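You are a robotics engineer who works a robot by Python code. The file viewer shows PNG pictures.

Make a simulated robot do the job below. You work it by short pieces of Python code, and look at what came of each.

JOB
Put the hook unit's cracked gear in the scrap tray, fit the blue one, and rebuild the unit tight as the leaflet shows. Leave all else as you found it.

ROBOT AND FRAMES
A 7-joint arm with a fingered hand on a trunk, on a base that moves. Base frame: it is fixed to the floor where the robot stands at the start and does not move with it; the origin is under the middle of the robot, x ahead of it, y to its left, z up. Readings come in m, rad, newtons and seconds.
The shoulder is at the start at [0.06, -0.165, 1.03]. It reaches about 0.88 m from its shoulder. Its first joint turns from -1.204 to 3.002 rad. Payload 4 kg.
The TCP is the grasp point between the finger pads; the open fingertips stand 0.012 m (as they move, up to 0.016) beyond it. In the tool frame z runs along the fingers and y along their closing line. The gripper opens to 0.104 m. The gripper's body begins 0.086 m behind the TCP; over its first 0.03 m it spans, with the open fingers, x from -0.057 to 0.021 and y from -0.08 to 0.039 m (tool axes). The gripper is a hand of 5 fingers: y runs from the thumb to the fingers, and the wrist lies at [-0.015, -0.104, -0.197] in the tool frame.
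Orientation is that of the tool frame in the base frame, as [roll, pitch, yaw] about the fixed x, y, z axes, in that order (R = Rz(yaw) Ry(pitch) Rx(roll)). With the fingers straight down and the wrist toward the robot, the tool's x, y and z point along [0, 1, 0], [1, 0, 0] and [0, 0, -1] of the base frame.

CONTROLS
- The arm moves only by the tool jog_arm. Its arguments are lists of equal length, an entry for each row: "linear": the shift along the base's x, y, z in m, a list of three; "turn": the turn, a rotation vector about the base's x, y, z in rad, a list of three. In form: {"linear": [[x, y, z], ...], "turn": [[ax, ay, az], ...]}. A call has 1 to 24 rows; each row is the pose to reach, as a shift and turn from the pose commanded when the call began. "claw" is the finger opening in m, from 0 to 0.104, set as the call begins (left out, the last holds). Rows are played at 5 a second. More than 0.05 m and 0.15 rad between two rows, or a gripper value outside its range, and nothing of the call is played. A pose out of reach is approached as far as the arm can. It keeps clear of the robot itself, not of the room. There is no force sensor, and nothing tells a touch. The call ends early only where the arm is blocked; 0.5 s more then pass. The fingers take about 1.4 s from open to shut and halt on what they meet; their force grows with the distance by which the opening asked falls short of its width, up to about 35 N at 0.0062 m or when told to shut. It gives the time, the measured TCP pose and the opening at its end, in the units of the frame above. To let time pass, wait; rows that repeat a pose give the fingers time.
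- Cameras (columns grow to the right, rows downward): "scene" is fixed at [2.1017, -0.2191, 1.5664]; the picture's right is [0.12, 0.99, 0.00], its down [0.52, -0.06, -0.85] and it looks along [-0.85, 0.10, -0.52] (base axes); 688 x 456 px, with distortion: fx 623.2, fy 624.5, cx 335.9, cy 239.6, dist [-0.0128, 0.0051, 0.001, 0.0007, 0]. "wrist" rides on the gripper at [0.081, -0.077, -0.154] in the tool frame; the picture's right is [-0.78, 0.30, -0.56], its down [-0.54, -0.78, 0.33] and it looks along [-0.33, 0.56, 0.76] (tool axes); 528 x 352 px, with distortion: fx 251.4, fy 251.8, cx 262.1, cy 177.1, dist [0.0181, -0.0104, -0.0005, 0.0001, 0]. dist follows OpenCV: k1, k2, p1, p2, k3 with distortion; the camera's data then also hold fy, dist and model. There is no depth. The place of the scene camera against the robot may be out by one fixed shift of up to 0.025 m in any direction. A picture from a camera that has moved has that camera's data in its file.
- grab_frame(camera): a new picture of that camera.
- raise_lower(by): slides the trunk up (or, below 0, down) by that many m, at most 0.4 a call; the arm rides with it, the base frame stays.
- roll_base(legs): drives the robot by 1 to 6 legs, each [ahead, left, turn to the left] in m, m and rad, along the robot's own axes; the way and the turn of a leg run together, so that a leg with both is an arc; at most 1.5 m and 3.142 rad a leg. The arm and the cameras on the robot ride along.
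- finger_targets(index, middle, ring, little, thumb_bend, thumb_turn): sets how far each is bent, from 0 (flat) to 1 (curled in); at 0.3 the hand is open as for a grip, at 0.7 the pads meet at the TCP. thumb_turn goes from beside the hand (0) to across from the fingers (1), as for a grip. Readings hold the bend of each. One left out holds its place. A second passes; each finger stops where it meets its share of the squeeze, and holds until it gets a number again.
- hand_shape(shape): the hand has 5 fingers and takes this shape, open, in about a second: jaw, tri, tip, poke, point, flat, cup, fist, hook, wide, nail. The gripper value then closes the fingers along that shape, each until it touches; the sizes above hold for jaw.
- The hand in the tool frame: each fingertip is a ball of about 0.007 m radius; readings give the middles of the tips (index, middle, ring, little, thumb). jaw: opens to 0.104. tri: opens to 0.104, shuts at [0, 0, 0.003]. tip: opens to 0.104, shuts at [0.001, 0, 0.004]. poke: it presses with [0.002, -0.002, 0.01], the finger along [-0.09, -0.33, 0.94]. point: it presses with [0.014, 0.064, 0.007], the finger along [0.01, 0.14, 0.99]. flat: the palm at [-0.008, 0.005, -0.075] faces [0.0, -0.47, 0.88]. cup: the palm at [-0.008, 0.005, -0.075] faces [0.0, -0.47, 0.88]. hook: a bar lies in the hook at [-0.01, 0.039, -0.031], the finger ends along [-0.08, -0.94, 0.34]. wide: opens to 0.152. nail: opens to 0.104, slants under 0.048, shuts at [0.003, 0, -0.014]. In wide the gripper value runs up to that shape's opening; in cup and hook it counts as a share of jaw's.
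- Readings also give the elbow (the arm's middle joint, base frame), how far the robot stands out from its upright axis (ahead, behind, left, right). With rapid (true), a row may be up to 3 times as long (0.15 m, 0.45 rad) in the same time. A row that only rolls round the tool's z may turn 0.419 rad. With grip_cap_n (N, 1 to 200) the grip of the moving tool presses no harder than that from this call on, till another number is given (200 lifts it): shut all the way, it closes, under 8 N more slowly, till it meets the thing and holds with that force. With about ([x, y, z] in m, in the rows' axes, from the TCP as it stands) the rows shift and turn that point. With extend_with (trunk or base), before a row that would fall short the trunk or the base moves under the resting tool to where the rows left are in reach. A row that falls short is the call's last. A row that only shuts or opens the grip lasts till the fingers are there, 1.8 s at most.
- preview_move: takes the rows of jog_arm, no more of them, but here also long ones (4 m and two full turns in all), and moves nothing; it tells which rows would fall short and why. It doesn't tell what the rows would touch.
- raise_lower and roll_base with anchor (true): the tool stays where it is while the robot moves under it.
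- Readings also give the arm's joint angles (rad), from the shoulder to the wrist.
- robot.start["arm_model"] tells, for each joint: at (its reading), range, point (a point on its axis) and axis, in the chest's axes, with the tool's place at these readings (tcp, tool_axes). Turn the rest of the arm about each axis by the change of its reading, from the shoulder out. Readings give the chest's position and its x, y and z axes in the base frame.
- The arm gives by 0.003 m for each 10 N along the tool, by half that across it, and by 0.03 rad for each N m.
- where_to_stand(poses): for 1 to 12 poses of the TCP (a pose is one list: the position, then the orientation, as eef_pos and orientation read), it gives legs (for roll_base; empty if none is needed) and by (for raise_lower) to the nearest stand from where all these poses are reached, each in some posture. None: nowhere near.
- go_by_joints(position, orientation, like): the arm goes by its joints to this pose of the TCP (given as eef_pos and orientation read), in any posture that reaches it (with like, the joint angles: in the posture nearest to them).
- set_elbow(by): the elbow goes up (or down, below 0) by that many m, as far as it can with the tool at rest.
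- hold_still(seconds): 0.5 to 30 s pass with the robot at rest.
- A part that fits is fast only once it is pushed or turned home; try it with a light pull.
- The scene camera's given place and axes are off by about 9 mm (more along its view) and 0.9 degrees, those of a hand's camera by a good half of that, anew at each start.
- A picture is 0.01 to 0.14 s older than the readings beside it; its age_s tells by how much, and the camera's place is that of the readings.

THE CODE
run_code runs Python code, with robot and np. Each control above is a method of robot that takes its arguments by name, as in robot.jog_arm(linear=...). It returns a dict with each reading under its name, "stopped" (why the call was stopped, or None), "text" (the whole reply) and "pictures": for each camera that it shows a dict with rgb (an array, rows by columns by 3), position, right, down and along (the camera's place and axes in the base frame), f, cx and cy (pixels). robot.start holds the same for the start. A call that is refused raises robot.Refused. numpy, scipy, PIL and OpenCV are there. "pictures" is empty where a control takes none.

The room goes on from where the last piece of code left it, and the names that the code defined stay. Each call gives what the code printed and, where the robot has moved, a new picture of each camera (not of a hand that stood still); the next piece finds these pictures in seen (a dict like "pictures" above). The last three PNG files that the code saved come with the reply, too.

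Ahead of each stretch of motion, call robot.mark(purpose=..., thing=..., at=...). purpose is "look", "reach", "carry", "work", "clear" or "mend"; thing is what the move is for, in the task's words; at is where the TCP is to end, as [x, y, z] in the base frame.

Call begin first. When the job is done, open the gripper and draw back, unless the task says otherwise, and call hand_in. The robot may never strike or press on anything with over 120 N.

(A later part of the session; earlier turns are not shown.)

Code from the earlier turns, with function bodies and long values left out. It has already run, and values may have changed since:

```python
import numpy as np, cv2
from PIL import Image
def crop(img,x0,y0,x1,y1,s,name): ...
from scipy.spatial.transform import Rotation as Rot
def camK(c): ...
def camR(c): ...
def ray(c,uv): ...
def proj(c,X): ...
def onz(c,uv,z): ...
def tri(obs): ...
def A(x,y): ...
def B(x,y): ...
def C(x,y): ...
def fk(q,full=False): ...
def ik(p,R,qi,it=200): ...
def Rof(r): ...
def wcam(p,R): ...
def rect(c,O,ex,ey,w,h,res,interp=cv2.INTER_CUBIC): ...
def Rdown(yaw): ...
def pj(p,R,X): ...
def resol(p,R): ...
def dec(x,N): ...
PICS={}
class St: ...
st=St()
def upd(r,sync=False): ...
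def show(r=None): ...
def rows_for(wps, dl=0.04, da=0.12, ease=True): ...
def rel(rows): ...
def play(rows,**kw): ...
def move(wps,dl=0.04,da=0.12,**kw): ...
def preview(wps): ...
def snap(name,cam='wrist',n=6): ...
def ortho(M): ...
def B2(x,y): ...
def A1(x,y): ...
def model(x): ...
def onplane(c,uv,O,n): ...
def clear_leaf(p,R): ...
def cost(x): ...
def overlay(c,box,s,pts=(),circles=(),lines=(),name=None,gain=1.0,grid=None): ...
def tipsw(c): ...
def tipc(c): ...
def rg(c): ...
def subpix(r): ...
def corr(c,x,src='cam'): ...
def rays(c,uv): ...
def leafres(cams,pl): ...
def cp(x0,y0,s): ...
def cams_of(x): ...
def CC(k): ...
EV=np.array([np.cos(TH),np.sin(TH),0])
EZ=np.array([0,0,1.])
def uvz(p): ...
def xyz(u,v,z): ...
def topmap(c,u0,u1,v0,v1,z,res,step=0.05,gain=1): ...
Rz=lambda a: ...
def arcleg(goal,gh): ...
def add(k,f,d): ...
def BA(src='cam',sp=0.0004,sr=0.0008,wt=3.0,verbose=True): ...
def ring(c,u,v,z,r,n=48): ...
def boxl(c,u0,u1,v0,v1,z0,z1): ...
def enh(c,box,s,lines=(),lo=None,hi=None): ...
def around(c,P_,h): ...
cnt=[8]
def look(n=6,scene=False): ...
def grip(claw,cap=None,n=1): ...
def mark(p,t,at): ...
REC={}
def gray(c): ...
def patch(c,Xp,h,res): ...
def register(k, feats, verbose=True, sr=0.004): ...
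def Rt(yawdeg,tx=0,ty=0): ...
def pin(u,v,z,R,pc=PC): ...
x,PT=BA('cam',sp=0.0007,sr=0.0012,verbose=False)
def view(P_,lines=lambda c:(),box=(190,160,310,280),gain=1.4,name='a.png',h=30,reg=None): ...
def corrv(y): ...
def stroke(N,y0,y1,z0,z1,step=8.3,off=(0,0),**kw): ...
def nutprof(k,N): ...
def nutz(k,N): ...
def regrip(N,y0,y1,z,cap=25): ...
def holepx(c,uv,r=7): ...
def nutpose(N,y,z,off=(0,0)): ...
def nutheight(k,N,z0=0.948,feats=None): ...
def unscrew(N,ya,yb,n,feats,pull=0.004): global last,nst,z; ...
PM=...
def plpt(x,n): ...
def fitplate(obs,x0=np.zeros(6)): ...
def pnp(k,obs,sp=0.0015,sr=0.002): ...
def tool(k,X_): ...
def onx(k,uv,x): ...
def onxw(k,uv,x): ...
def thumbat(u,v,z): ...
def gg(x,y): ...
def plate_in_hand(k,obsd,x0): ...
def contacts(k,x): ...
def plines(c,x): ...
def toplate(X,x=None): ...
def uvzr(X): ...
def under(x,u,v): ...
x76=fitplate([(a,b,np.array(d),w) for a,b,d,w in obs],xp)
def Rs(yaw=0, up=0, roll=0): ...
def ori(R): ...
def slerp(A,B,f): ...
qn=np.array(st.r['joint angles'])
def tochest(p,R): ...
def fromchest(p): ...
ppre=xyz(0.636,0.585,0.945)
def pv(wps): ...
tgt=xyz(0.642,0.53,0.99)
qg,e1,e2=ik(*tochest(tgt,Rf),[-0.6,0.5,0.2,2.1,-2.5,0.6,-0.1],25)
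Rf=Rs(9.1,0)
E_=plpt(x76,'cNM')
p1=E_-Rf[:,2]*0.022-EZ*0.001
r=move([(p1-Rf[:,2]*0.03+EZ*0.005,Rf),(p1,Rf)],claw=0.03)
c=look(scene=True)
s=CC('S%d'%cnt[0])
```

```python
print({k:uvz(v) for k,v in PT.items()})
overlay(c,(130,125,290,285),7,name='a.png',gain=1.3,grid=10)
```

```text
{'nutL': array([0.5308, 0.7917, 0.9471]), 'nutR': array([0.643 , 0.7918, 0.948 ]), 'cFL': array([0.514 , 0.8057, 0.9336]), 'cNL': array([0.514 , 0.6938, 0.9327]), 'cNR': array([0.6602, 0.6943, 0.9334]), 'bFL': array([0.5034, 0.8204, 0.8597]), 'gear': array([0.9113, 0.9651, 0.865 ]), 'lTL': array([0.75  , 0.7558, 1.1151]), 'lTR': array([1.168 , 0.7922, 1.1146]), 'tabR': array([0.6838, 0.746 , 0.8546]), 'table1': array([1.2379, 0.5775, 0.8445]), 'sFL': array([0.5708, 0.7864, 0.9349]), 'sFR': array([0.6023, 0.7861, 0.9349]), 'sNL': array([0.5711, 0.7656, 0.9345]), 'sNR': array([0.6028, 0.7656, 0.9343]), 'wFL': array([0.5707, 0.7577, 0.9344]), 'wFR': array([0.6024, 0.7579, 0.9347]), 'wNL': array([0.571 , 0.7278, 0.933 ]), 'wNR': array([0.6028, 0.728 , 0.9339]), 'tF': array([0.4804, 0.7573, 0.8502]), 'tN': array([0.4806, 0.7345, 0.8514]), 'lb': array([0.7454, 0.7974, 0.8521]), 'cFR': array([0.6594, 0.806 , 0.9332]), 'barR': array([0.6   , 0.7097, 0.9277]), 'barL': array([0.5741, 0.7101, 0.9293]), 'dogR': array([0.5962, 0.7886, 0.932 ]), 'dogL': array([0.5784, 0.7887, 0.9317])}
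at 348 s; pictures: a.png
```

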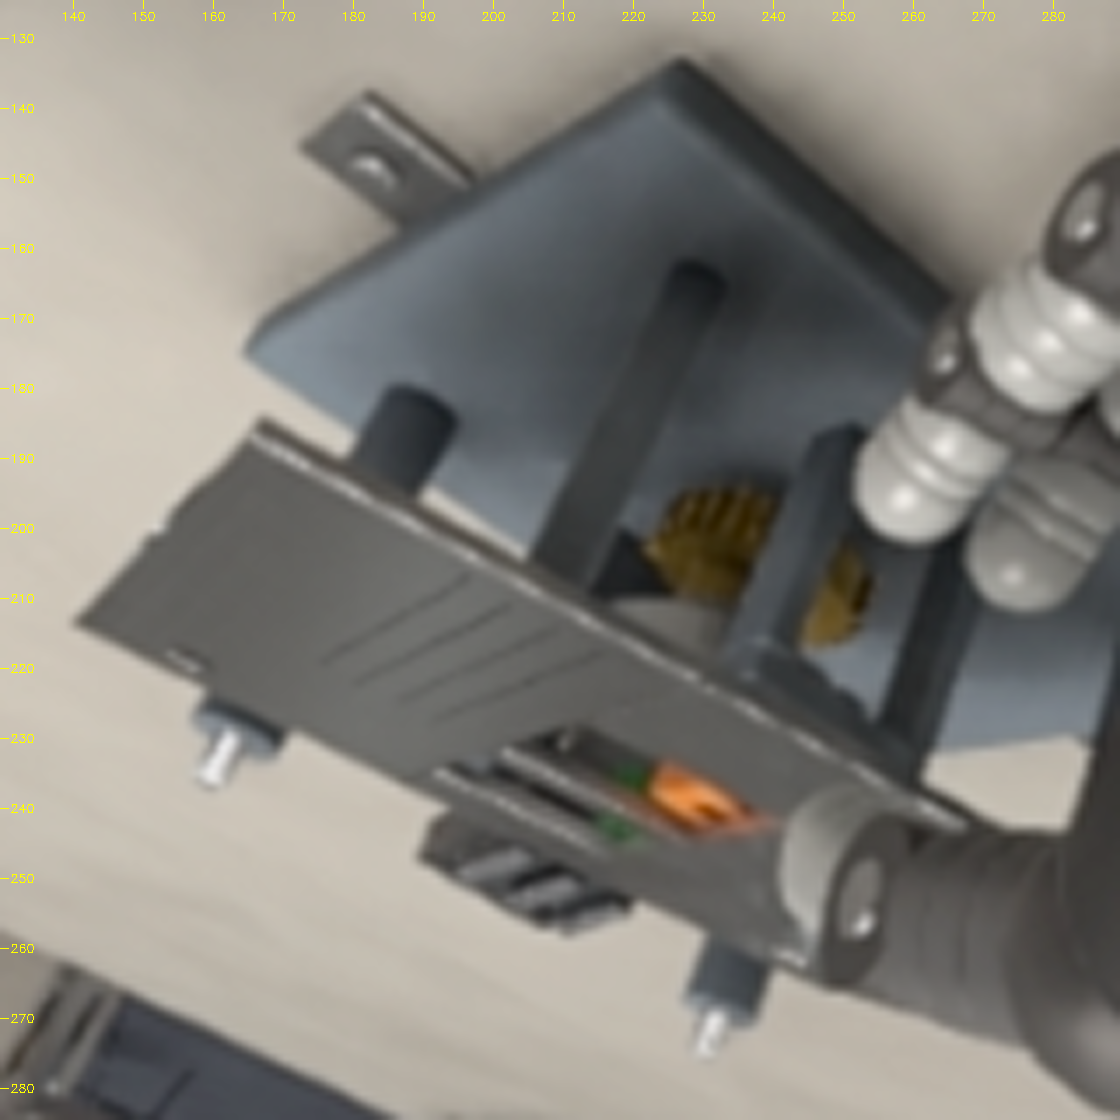

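```python
LM={'bNR':xyz(0.671,0.671,0.8594),'bFR':xyz(0.671,0.820,0.8594),'pR':xyz(0.6432,0.7918,0.9315),'pL':xyz(0.531,0.7917,0.9315)}
c=pnp('W77',[(LM['bNR'],(224.3,139.3)),(LM['bFR'],(164.3,174.8)),(plpt(x76,'cNR'),(165,187.5)),(plpt(x76,'cFR'),(140.2,213.3)),(LM['pR'],(163.6,228.5)),(LM['pL'],(232.3,268.7))],sp=0.004,sr=0.005)
print(np.degrees(Rot.from_matrix(c['Rr']@st.R.T).as_rotvec()))
for uv in [(159.5,236.3),(230,274.8)]: print(uvz(onplane(c,uv,LM['pR'],EV)))
overlay(c,(130,125,290,285),7,lines=plines(c,x76),name='a.png',gain=1.3,grid=10)
```

```text
W77 res [ 1.1 -0.6  0.1  1.2 -0.2 -0.   0.8 -0.  -0.4  1.6 -0.8 -0.4] tcp-cmd [ 0.3 -6.9 -3.5]
[ 0.5007  0.2101 -0.0772]
[0.6434 0.7918 0.9397]
[0.5296 0.7918 0.9401]
at 348 s; pictures: a.png
```

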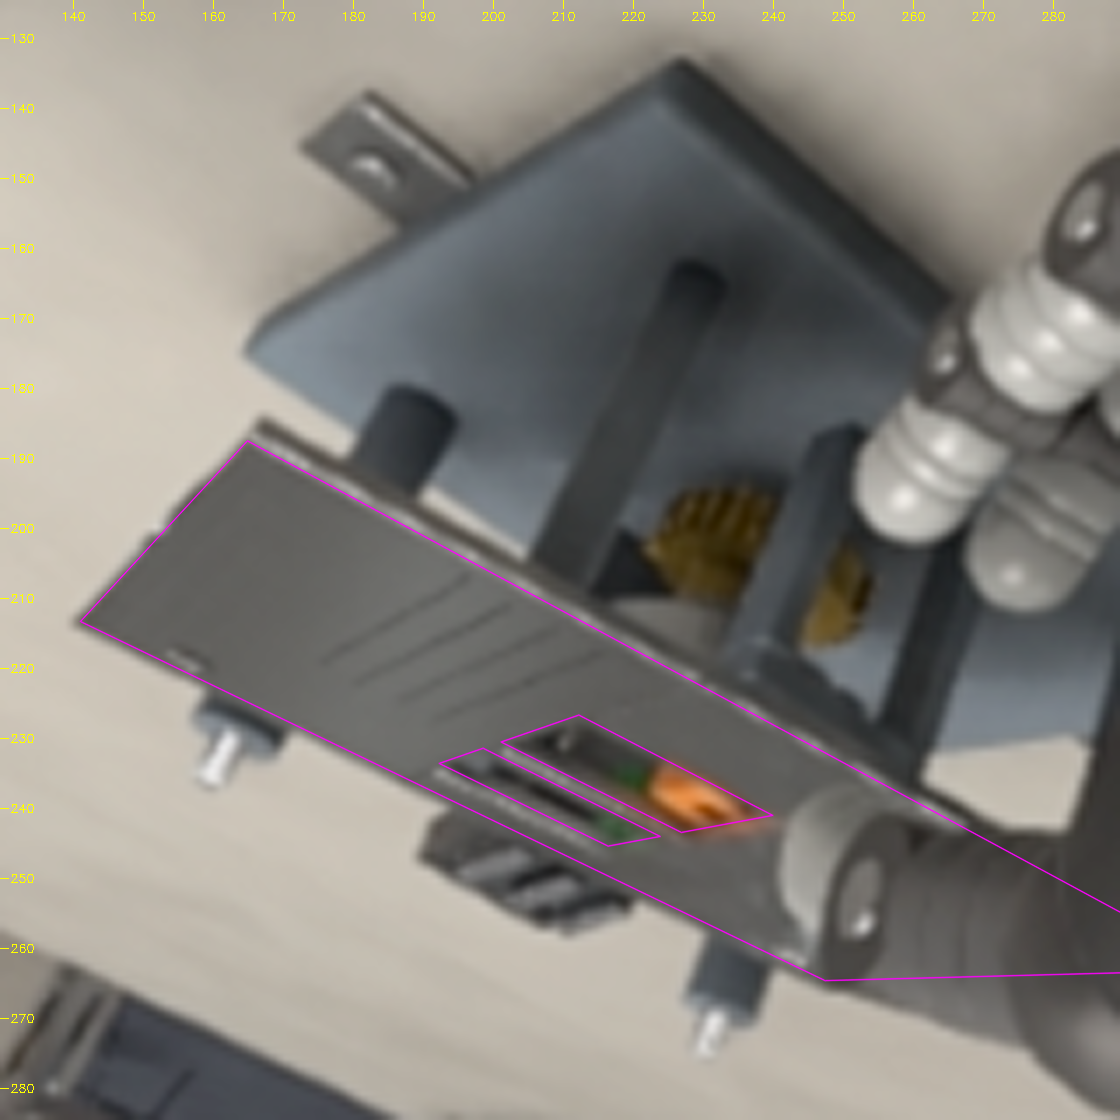

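```python
T=tipsw(PICS['W77'])
overlay(s,(305,150,365,210),16,circles=[(proj(s,T[i])[0],3.6) for i in (0,1,4)],name='b.png',gain=1.3,grid=10)
X,res=tri([(c,(251,249)),(s,(332.4,171.6))]);print(uvz(X),res,uvz(T[4]))
```

```text
[0.6249 0.6352 0.9542] [array([-0. , -0.1]), array([ 0., -0.])] [0.6272 0.6376 0.9539]
at 348 s; pictures: b.png
```

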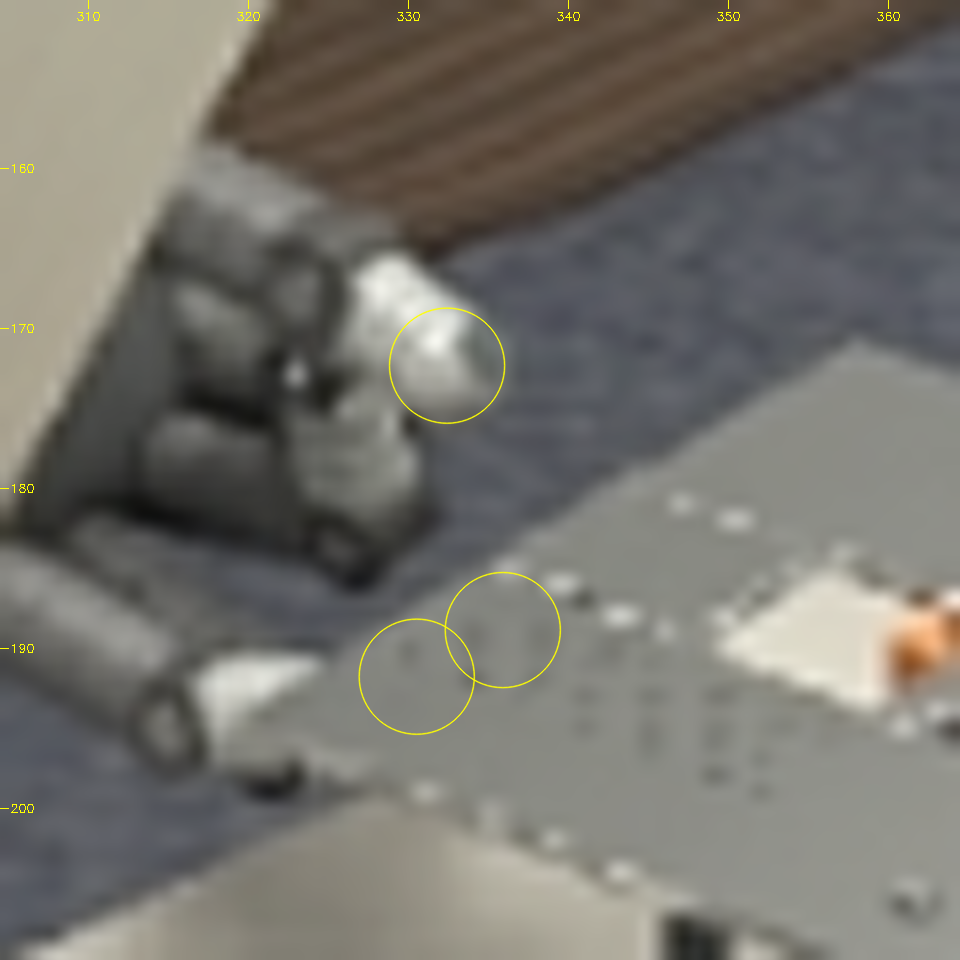

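```python
PM['pinch']=(0.587,0.694+0.027)
Rg=Rs(9.1,2,-1.0)
P_=plpt(x76,'pinch')
pg=P_+EZ*(-0.001+0.0028)-Rg[:,2]*0.003+EV*0.001
print(uvz(pg))
mark('reach','cover plate',pg)
r=move([(pg,Rg)],dl=0.02)
r=grip(0.0,200,2)
c=look(scene=True);s=CC('S%d'%cnt[0])
overlay(c,(100,120,400,352),4,lines=plines(c,x76),name='a.png',gain=1.3)
overlay(s,(300,140,420,230),9,lines=plines(s,x76),name='b.png',gain=1.0)
print(st.r['fingertips'])
```

```text
[0.6201 0.6808 0.9355]
t 349.4 stop None pos [0.9192, -0.0641, 0.9338] err mm [ 0.6  0.8 -1.7] rot err [-0.001  0.002  0.   ] gap 0.0305 q [-0.194, 0.389, 0.049, 1.763, -2.588, 0.621, -0.222] elbow [0.5208, -0.3995, 1.0505] chest [0.3235, -0.183, 1.3625]
gap 0.0 bend [0.71, 0.71, 0.98, 0.99, 0.7, 1.0] None
W78 cmd [0.6201 0.6808 0.9355] eef-cmd [-0.   1.  -2.2] cam-cmd [-3.3  1.4 -1.5] rot [-3. -1.  2.] gap 0.0 tips [0.008, 0.0051, 0.0034] [0.0006, -0.0062, 0.0021]
[[0.008, 0.0051, 0.0034], [-0.009, 0.0061, 0.0028], [-0.0247, -0.0067, -0.06], [-0.0363, -0.0086, -0.0664], [0.0006, -0.0062, 0.0021]]
at 351 s; pictures: scene, wrist, a.png, b.png
```

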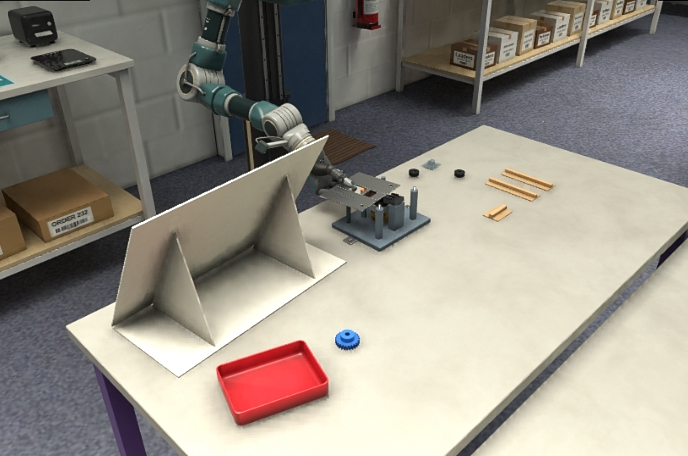

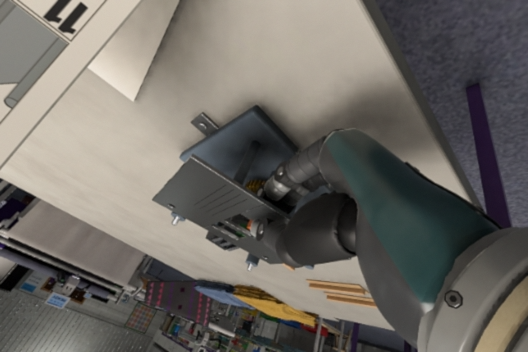

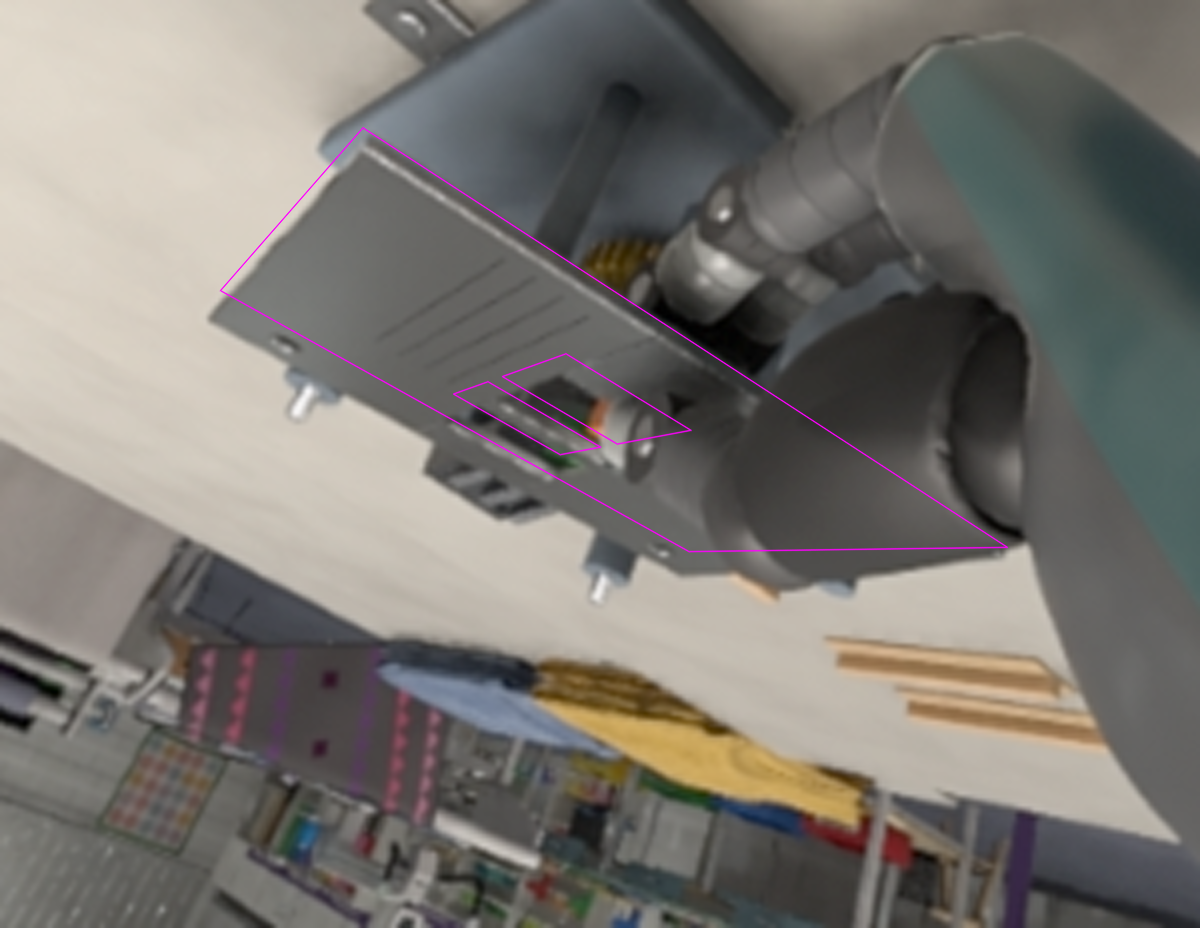

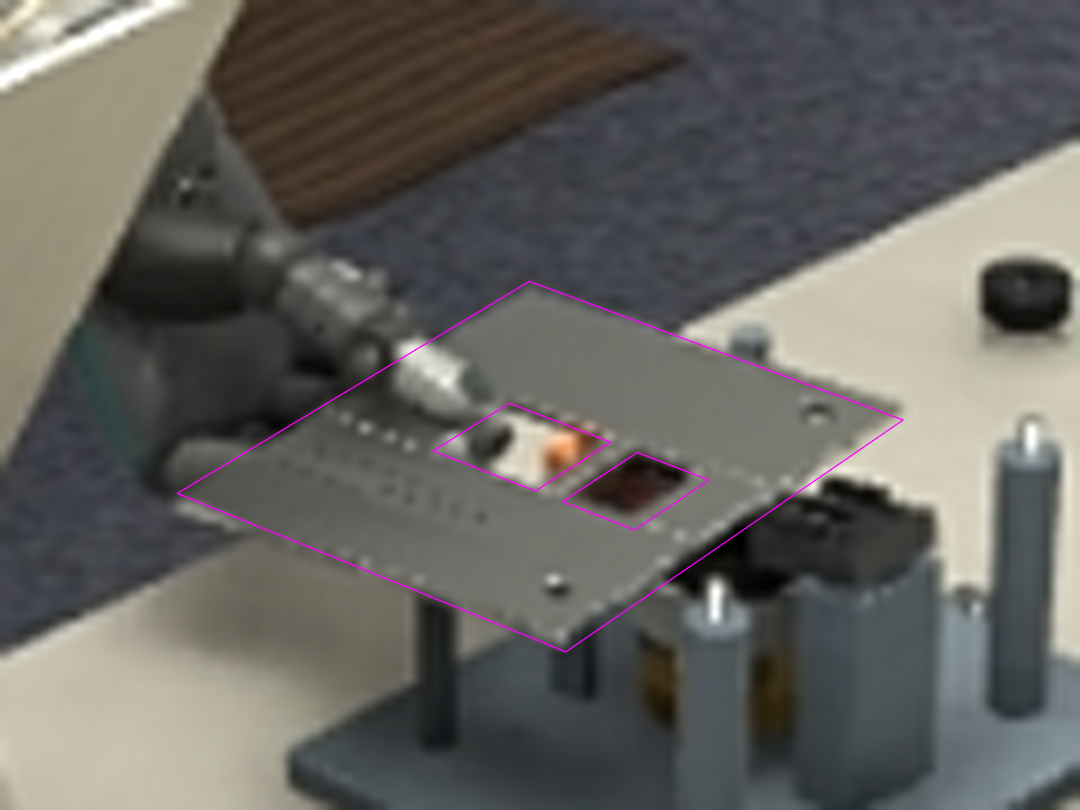

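```python
pg=st.p+EZ*0.02-EV*0.003
mark('carry','cover plate',xyz(0.587,0.559,0.851))
r=move([(pg,st.R)],dl=0.007)
c=look(scene=True);s=CC('S%d'%cnt[0])
overlay(c,(130,130,370,290),5,name='a.png',gain=1.3,grid=10)
overlay(s,(312,150,408,220),12,name='b.png',gain=1.0)
print(st.r['fingertips'])
```

```text
t 352.7 stop None pos [0.9169, -0.0669, 0.9542] err mm [ 0.6 -0.1 -1.3] rot err [-0.004  0.005 -0.002] gap 0.0 q [-0.208, 0.407, 0.066, 1.834, -2.604, 0.681, -0.178] elbow [0.5171, -0.4065, 1.0528] chest [0.3221, -0.181, 1.3628]
W79 cmd [0.6201 0.6778 0.9555] eef-cmd [ 0.5  0.4 -1.3] cam-cmd [-2.2  0.8  0.3] rot [-6.  1.  1.] gap 0.0 tips [0.0082, 0.0058, 0.0035] [0.0006, -0.0062, 0.0021]
[[0.0082, 0.0058, 0.0035], [-0.0093, 0.0048, 0.0044], [-0.0246, -0.0042, -0.0653], [-0.0375, -0.0069, -0.0705], [0.0006, -0.0062, 0.0021]]
at 353 s; pictures: scene, wrist, a.png, b.png
```

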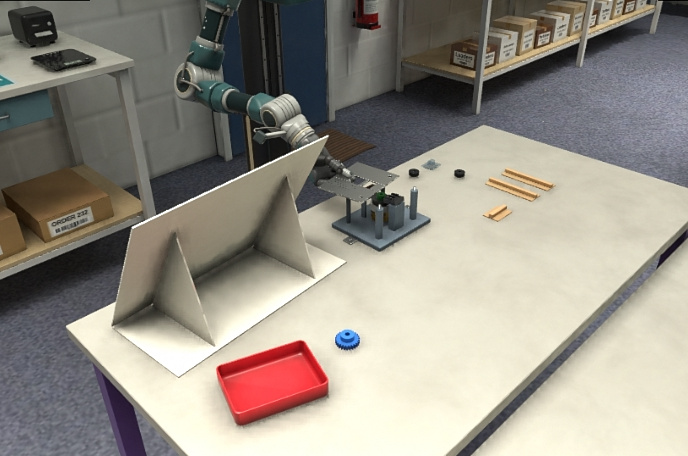

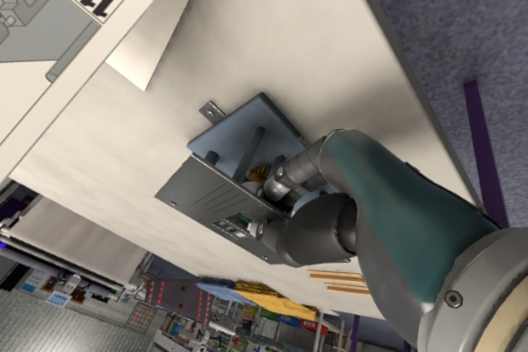

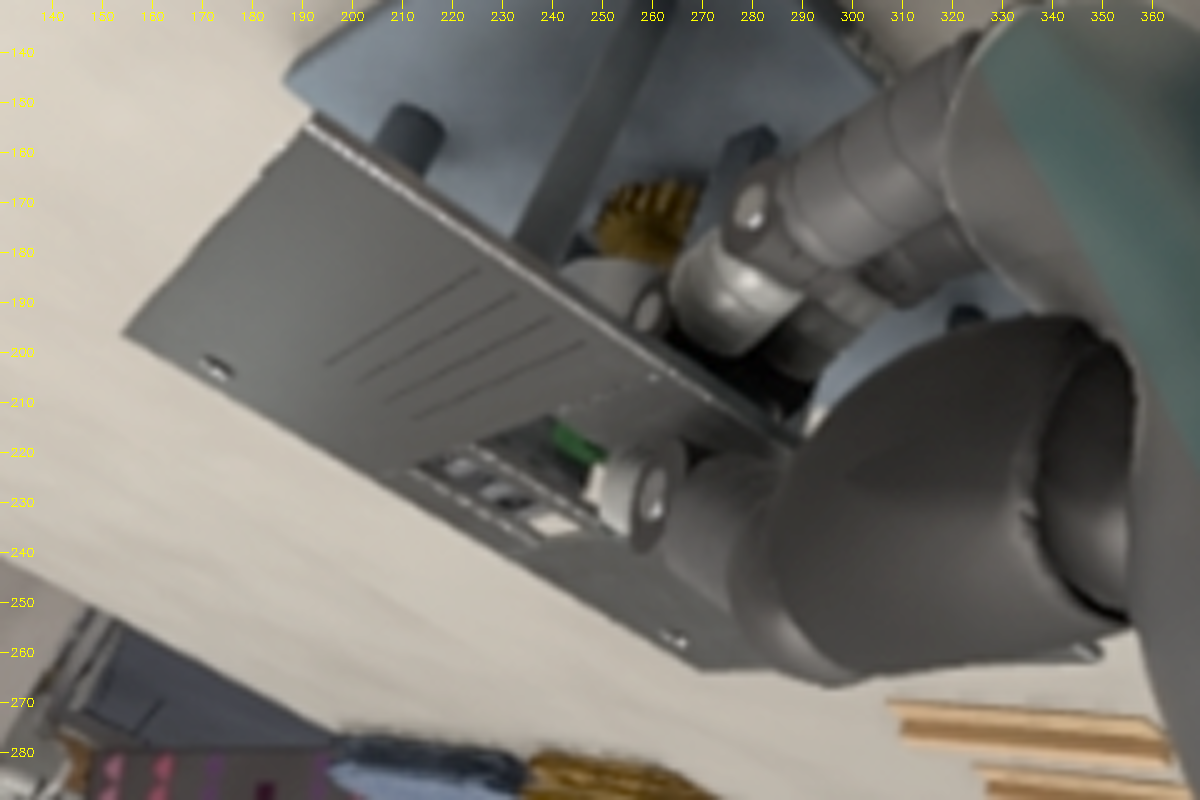

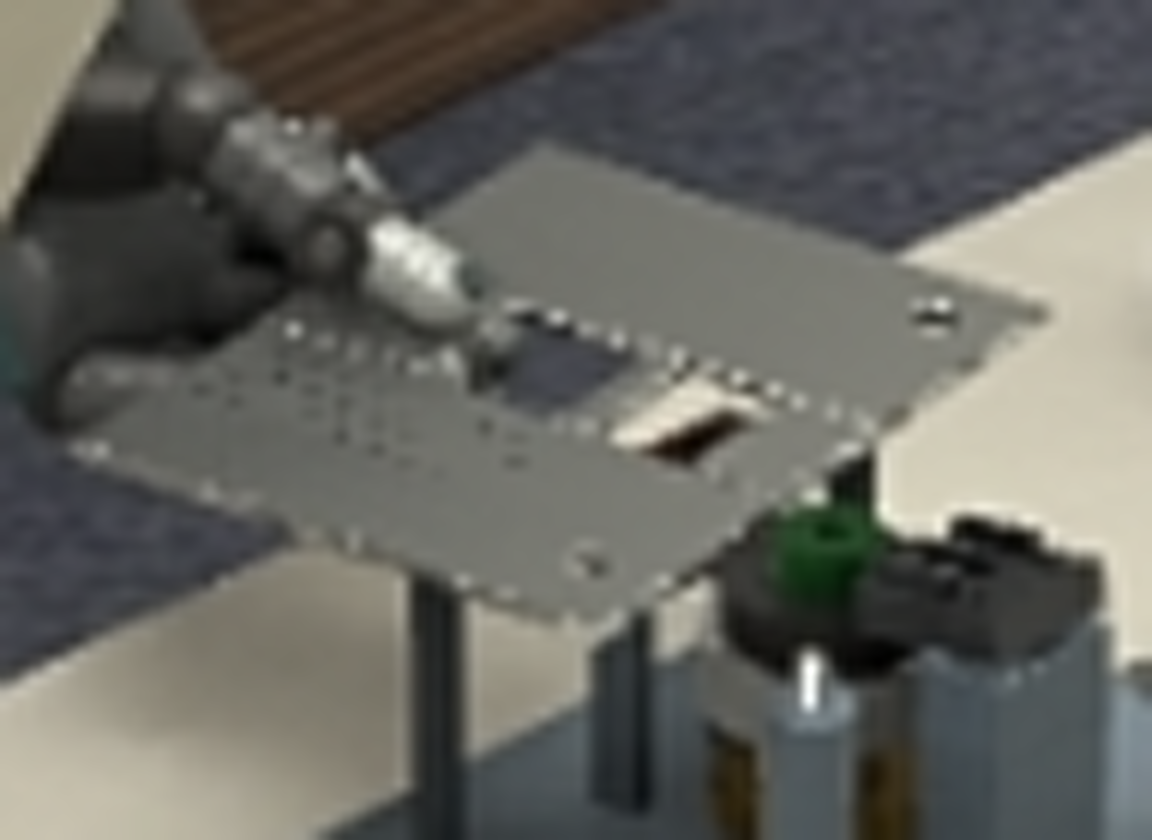

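```python
f=cp(130,130,5);g=cp(312,150,12)
obs=[(c,'cNR',f(305,126),1),(c,'cFR',f(121,333),1),(c,'hR',f(216,367),1),(c,'cFL',f(700,671),1),(c,'cNL',f(1098,660),0.7),(c,'hL',f(675,638),1),
(s,'cNR',g(60,440),0.7),(s,'cFR',g(592,628),1),(s,'cFL',g(1056,312),1),(s,'hL',g(935,315),1),(s,'hR',g(590,562),1),(s,'cNL',g(545,142),1)]
x79=fitplate([(a,b,np.array(d),w) for a,b,d,w in obs],x76+[0,0,0.02,0,0,0])
def hand_rel(x,p=None,R=None):
    p=st.p if p is None else p;R=st.R if R is None else R
    return {n:R.T@(plpt(x,n)-p) for n in PM}
H79=hand_rel(x79)
for n in('cNL','cNR','cFL','cFR','hL','hR','pinch'): print(n,uvz(plpt(x79,n)),np.round(H79[n]*1e3,1))
Lt=lambda v,z=0.85:[xyz(u,v,z) for u in np.linspace(0.3,0.8,20)]
overlay(c,(330,0,528,260),4,lines=[proj(c,Lt(0.572)),proj(c,Lt(0.582))],name='a.png',gain=1.2)
overlay(s,(260,130,460,240),6,lines=[proj(s,Lt(0.572))],name='b.png',gain=1.0)
```

```text
plate d(mm) [ 27.9 -40.5  24. ] rot deg [-1.77 -0.09  8.99] res [-0.1 -0.6 -0.6 -0.1 -0.1 -0.7  0.  -0.3  0.3  0.1  0.4 -0.8  1.2 -1.1  0.9 -0.9  0.3 -1.2  0.8 -0.4  0.2 -0.8  1.  -1.2]
cNL [0.5515 0.6428 0.9593] [-73.2  -5.9 -23.6]
cNR [0.6957 0.6656 0.9592] [ 72.8  -3.3 -23.9]
cFL [0.5341 0.7531 0.9559] [-73.1   1.4  87.9]
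cFR [0.6783 0.7759 0.9557] [72.9  4.1 87.6]
hL [0.5531 0.7419 0.9563] [-56.1   0.8  73.9]
hR [0.6639 0.7596 0.9562] [56.   2.9 73.8]
pinch [0.6194 0.6809 0.9584] [-0.2 -2.8  3.2]
at 353 s; pictures: a.png, b.png
```

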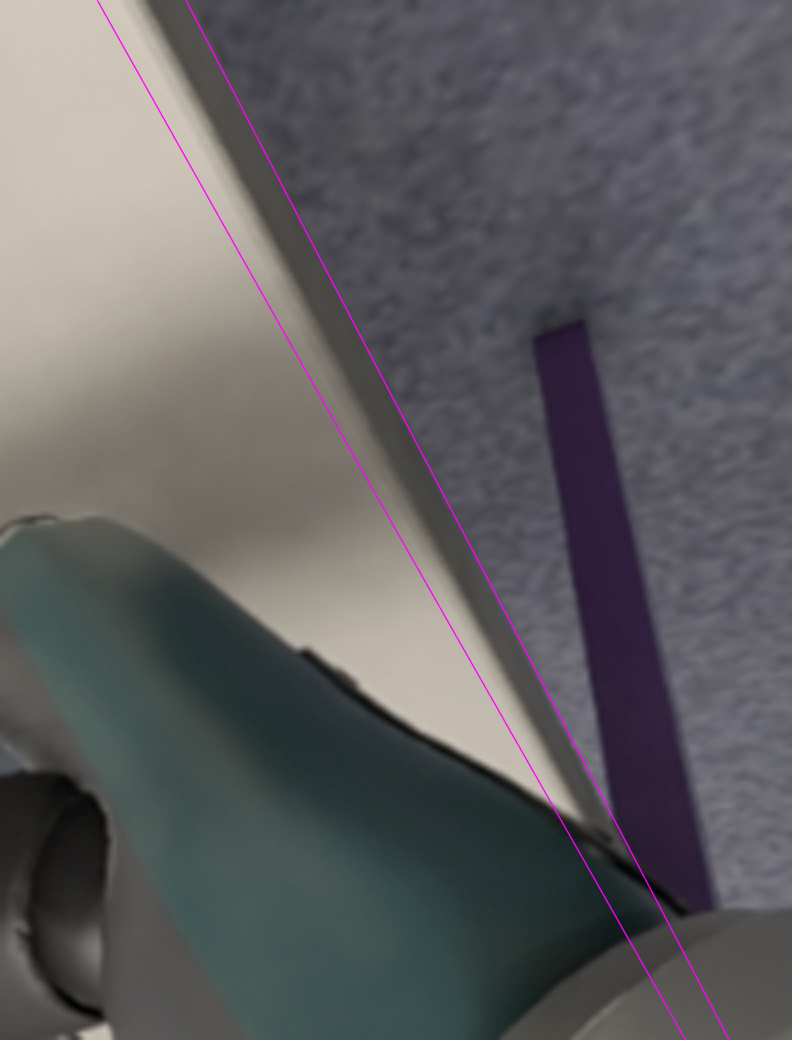

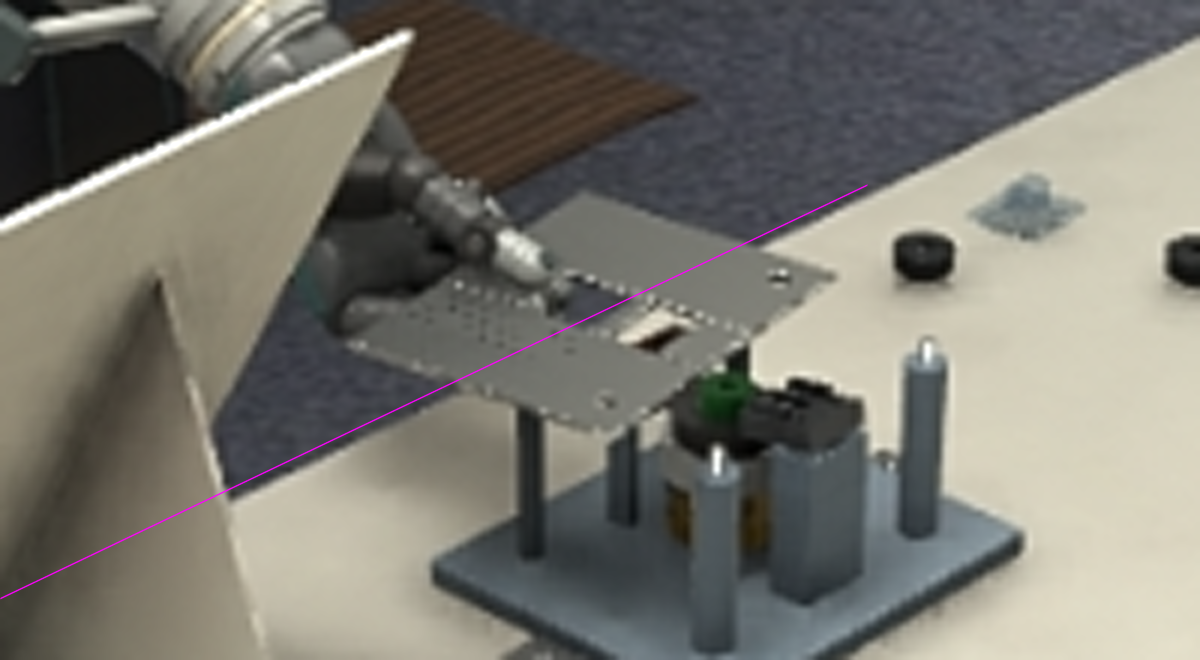

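```python
Rt_=Rs(0.1,3.3,-1.0)
pt=xyz(0.587,0.561,0.8555)
w=[(xyz(0.605,0.61,0.958),slerp(st.R,Rt_,0.6)),(xyz(0.589,0.560,0.935),Rt_),(xyz(0.587,0.559,0.88),Rt_),(pt,Rt_)]
print(pv(w))
mark('carry','cover plate',pt-EZ*0.006)
r=move(w,dl=0.022)
c=look(scene=True);s=CC('S%d'%cnt[0])
def inhand_lines(c,H,p=None,R=None):
    p=st.p if p is None else p;R=st.R if R is None else R
    return [proj(c,[p+R@H[n] for n in L]) for L in (['cNL','cNR','cFR','cFL','cNL'],['wNL','wNR','wFR','wFL','wNL'])]
overlay(c,(130,100,370,290),5,lines=inhand_lines(c,H79)+[proj(c,Lt(0.577))],name='a.png',gain=1.3,grid=10)
overlay(s,(280,155,400,245),9,lines=inhand_lines(s,H79),name='b.png',gain=1.0)
print(st.r['fingertips'])
```

```text
every row is in reach
t 355.3 stop None pos [0.802, -0.1138, 0.8538] err mm [-2.  -0.6 -1.7] rot err [-0.002 -0.002  0.003] gap 0.0 q [-0.492, 0.08, 0.122, 1.768, -2.752, 0.316, -0.323] elbow [0.3737, -0.384, 1.0551] chest [0.3224, -0.1819, 1.3622]
W80 cmd [0.587  0.561  0.8555] eef-cmd [-0.8 -2.  -1.7] cam-cmd [-3.   0.6 -1.9] rot [-0. -3.  4.] gap 0.0 tips [0.0082, 0.0058, 0.0035] [0.0006, -0.0062, 0.0021]
[[0.0082, 0.0058, 0.0035], [-0.0093, 0.0048, 0.0044], [-0.0246, -0.0042, -0.0653], [-0.0375, -0.0069, -0.0705], [0.0006, -0.0062, 0.0021]]
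at 355 s; pictures: scene, wrist, a.png, b.png
```

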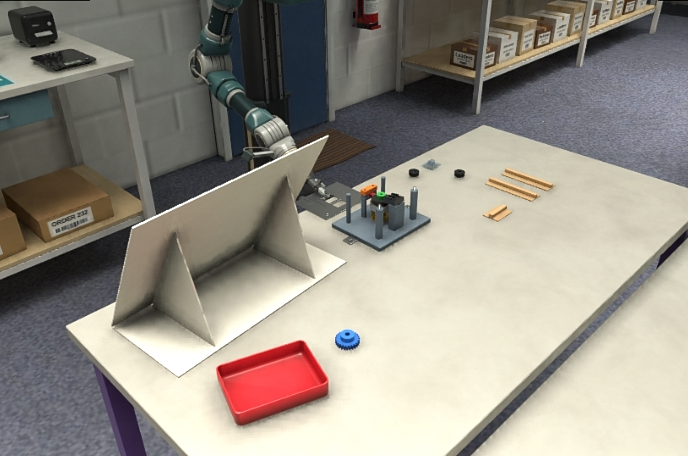

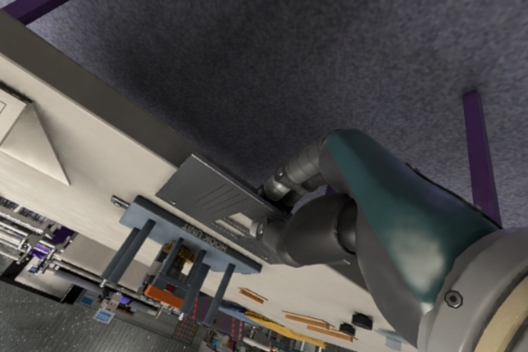

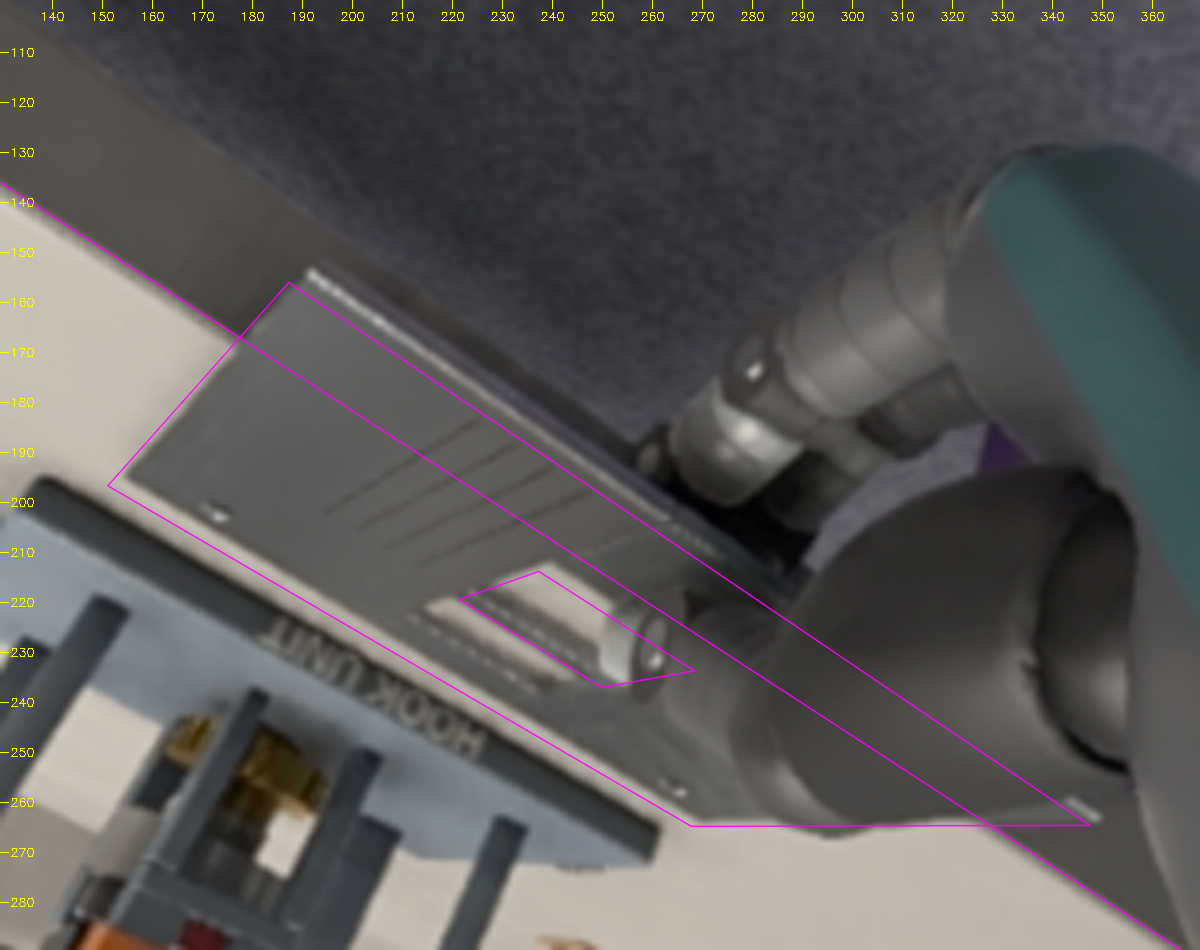

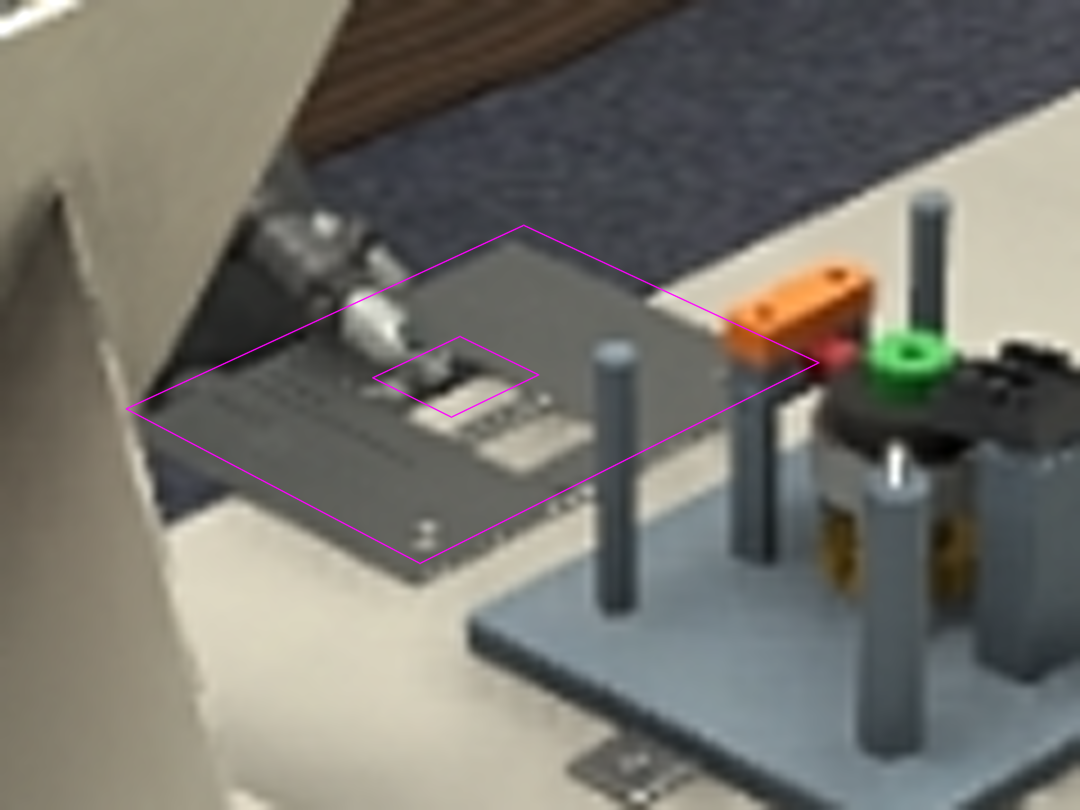

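```python
f=cp(130,100,5);g=cp(280,155,9)
obs=[(c,'cNR',f(304,272),1),(c,'cFR',f(123,476),1),(c,'hR',f(215,512),1),(c,'cNL',f(1100,822),0.7),(c,'hL',f(674,788),1),(c,'wNR',f(548,562),0.7),
(s,'cFR',g(420,580),1),(s,'hR',g(427,535),1),(s,'cNL',g(514,240),1)]
x80=fitplate([(a,b,np.array(d),w) for a,b,d,w in obs],np.array([0,-0.156,-0.078,0,0,0]))
for n in('cNL','cNR','cFL','cFR','pinch'): print(n,uvz(plpt(x80,n)))
for uv in [g(170,523),g(230,497),g(415,411),g(480,378),g(650,297),g(900,180)]: print(uvz(onz(s,uv,0.85)))
for uv in [f(10,198),f(230,345),f(1190,955)]: print(uvz(onz(c,uv,0.85)))
print(uvz(tipsw(PICS['W80'])[0]),uvz(tipsw(PICS['W80'])[1]))
```

```text
plate d(mm) [  -1.1 -157.5  -77. ] rot deg [-0.65  0.61  0.21] res [-0.1 -0.3 -0.4  0.1  0.4 -0.6 -0.4 -0.1  0.2 -0.3  0.1  0.1  0.3 -1.1  0.6 -1.1  1.  -1.6]
cNL [0.5131 0.5363 0.8579]
cNR [0.6591 0.5368 0.8564]
cFL [0.5127 0.648  0.8567]
cFR [0.6587 0.6485 0.8551]
pinch [0.586  0.5635 0.8568]
[0.6816 0.5788 0.85  ]
[0.662  0.5798 0.85  ]
[0.5971 0.5809 0.85  ]
[0.5725 0.5802 0.85  ]
[0.5078 0.5805 0.85  ]
[0.4076 0.5817 0.85  ]
[0.6945 0.5796 0.85  ]
[0.6591 0.5812 0.85  ]
[0.4354 0.5767 0.85  ]
[0.5945 0.5629 0.8484] [0.577  0.5636 0.8491]
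at 355 s; pictures: none, as the robot has not moved
```

```python
pt=st.p+EV*0.004-EZ*0.0045
mark('carry','cover plate',pt)
r=move([(st.p+EV*0.003-EZ*0.001,st.R),(pt,st.R)],dl=0.003)
REC['plate']=(st.p.copy(),st.R.copy())
pb=st.p-EV*0.05+EZ*0.004
mark('clear','cover plate',pb)
r=grip(0.028,None,1)
r=move([(pb,st.R)],dl=0.025)
c=look(scene=True);s=CC('S%d'%cnt[0])
overlay(c,(100,150,340,340),5,name='a.png',gain=1.3,grid=10)
overlay(s,(280,155,400,245),9,name='b.png',gain=1.0)
```

```text
t 356.3 stop None pos [0.8054, -0.1113, 0.8519] err mm [-1.8 -0.6  0.9] rot err [-0.003 -0.002  0.005] gap 0.0 q [-0.482, 0.077, 0.122, 1.758, -2.754, 0.318, -0.325] elbow [0.3774, -0.3781, 1.0557] chest [0.3222, -0.1821, 1.3622]
gap 0.0299 bend [0.6, 0.59, 0.96, 0.97, 0.58, 1.0] None
t 359.8 stop None pos [0.7666, -0.1416, 0.8541] err mm [-1.3  0.1 -0.9] rot err [-0.001 -0.003  0.006] gap 0.0302 q [-0.62, 0.08, 0.129, 1.826, -2.66, 0.25, -0.405] elbow [0.3454, -0.41, 1.0765] chest [0.3213, -0.1827, 1.3624]
W81 cmd [0.587 0.515 0.855] eef-cmd [-0.9 -1.  -0.9] cam-cmd [-2.5  0.8 -0.4] rot [ 1. -1.  3.] gap 0.0302 tips [0.0089, 0.0207, 0.0044] [-0.0004, -0.0218, 0.0008]
at 360 s; pictures: scene, wrist, a.png, b.png
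```

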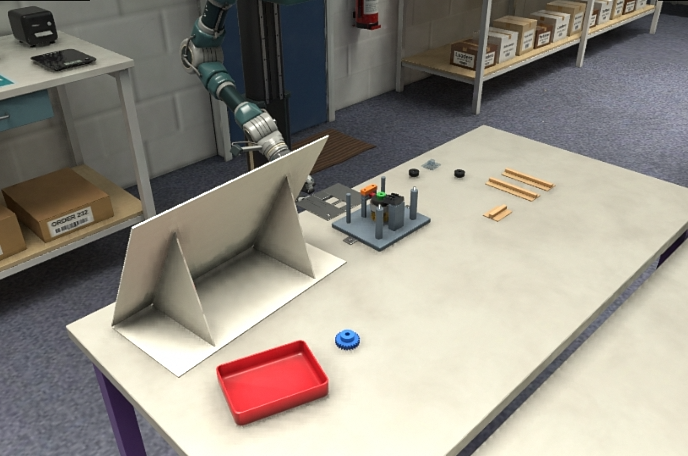

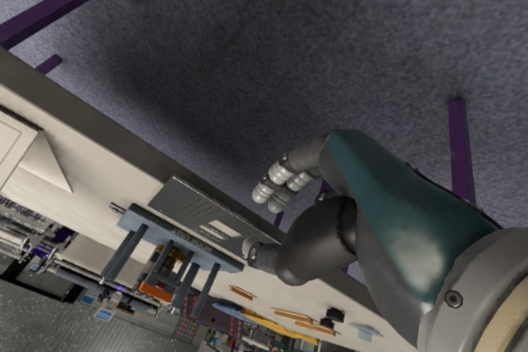

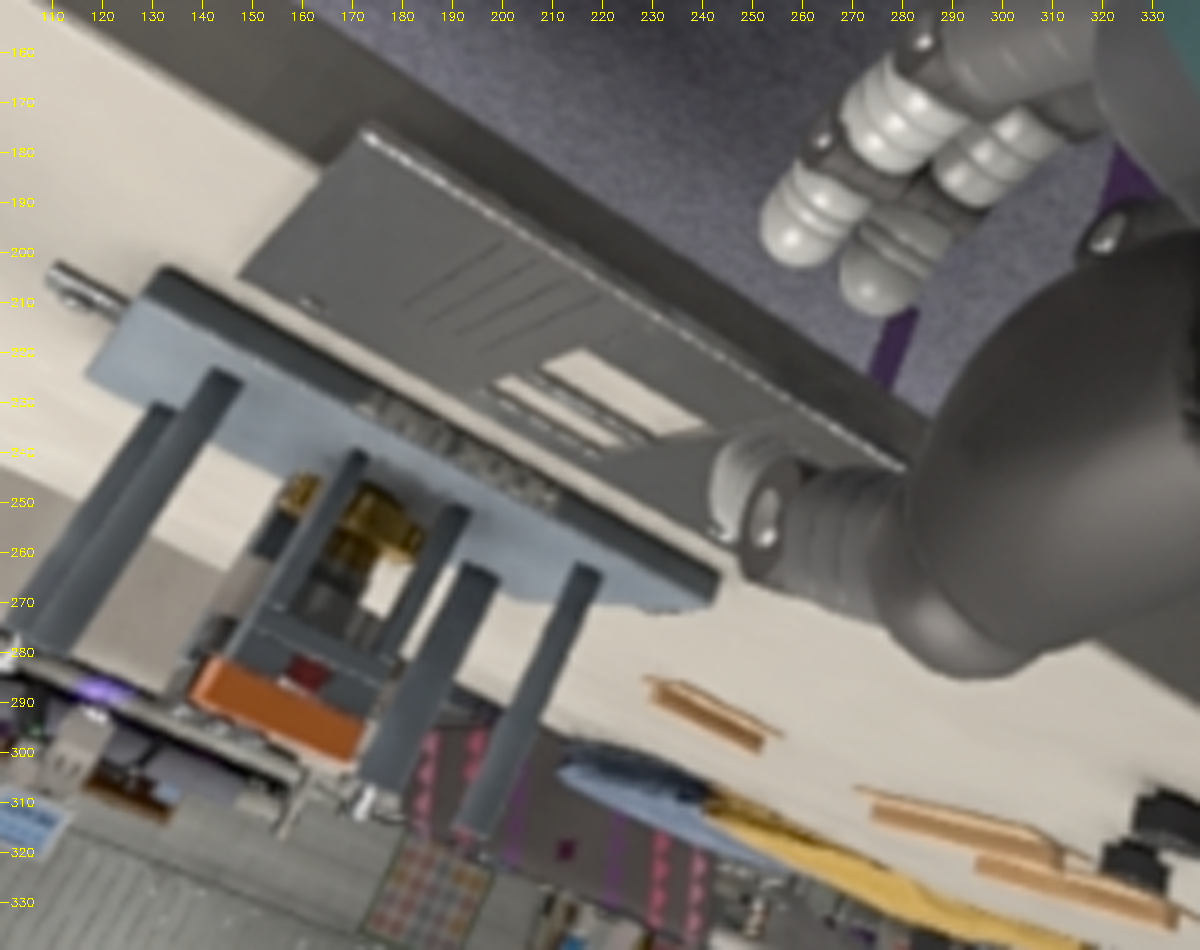

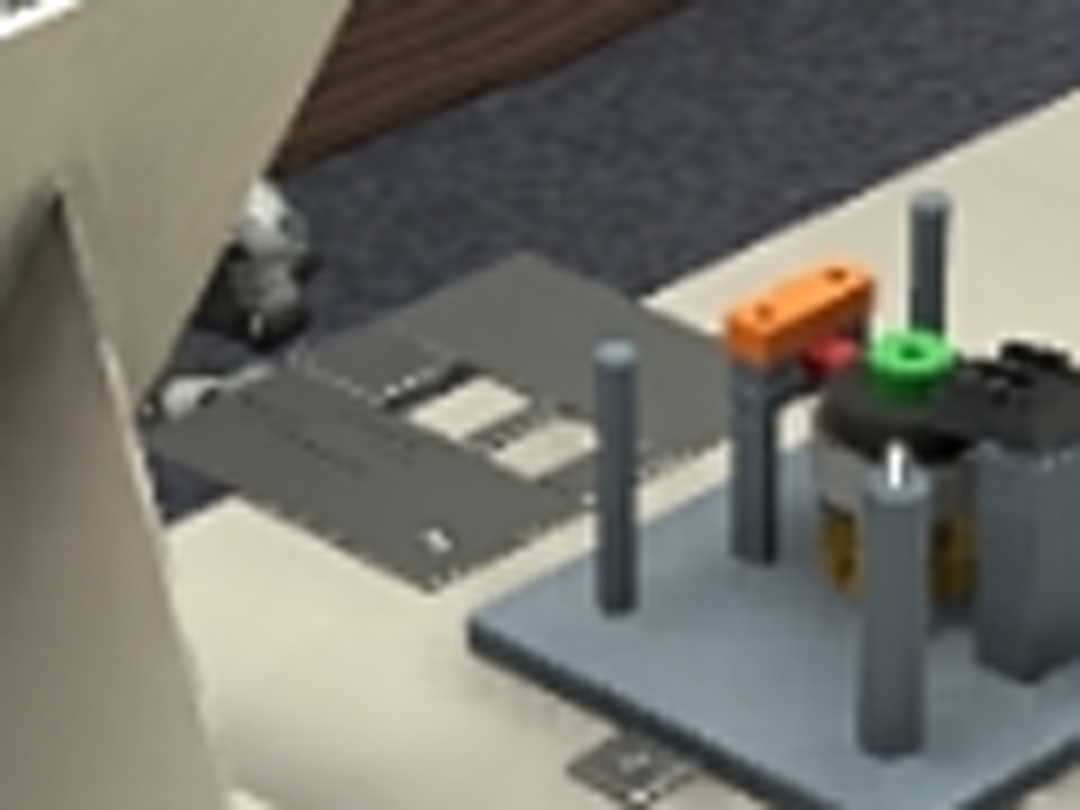

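```python
s=snap('S81b','scene',12);s=CC('S81b')
overlay(s,(350,172,422,244),15,name='a.png',gain=1.5,grid=10)
def rotcrop(c,cen,h,sc,ang,gain=1.5):
    im=np.clip(255*(c['rgb']/255.)**(1/gain),0,255).astype('f4')
    M=cv2.getRotationMatrix2D(cen,ang,sc);M[:,2]+=np.array([h*sc,h*sc])-cen
    return np.clip(cv2.warpAffine(im,M,(2*h*sc,2*h*sc),flags=cv2.INTER_CUBIC),0,255).astype('u1')
Image.fromarray(np.hstack([rotcrop(CC('W80'),(178,268),48,7,210),rotcrop(CC('W81'),(168,268),48,7,210)])).save('b.png')
Image.fromarray(np.hstack([rotcrop(CC('W77'),(232,215),48,7,205),rotcrop(CC('W79'),(255,190),48,7,205)])).save('c.png')
```

```text
at 360 s; pictures: a.png, b.png, c.png
```

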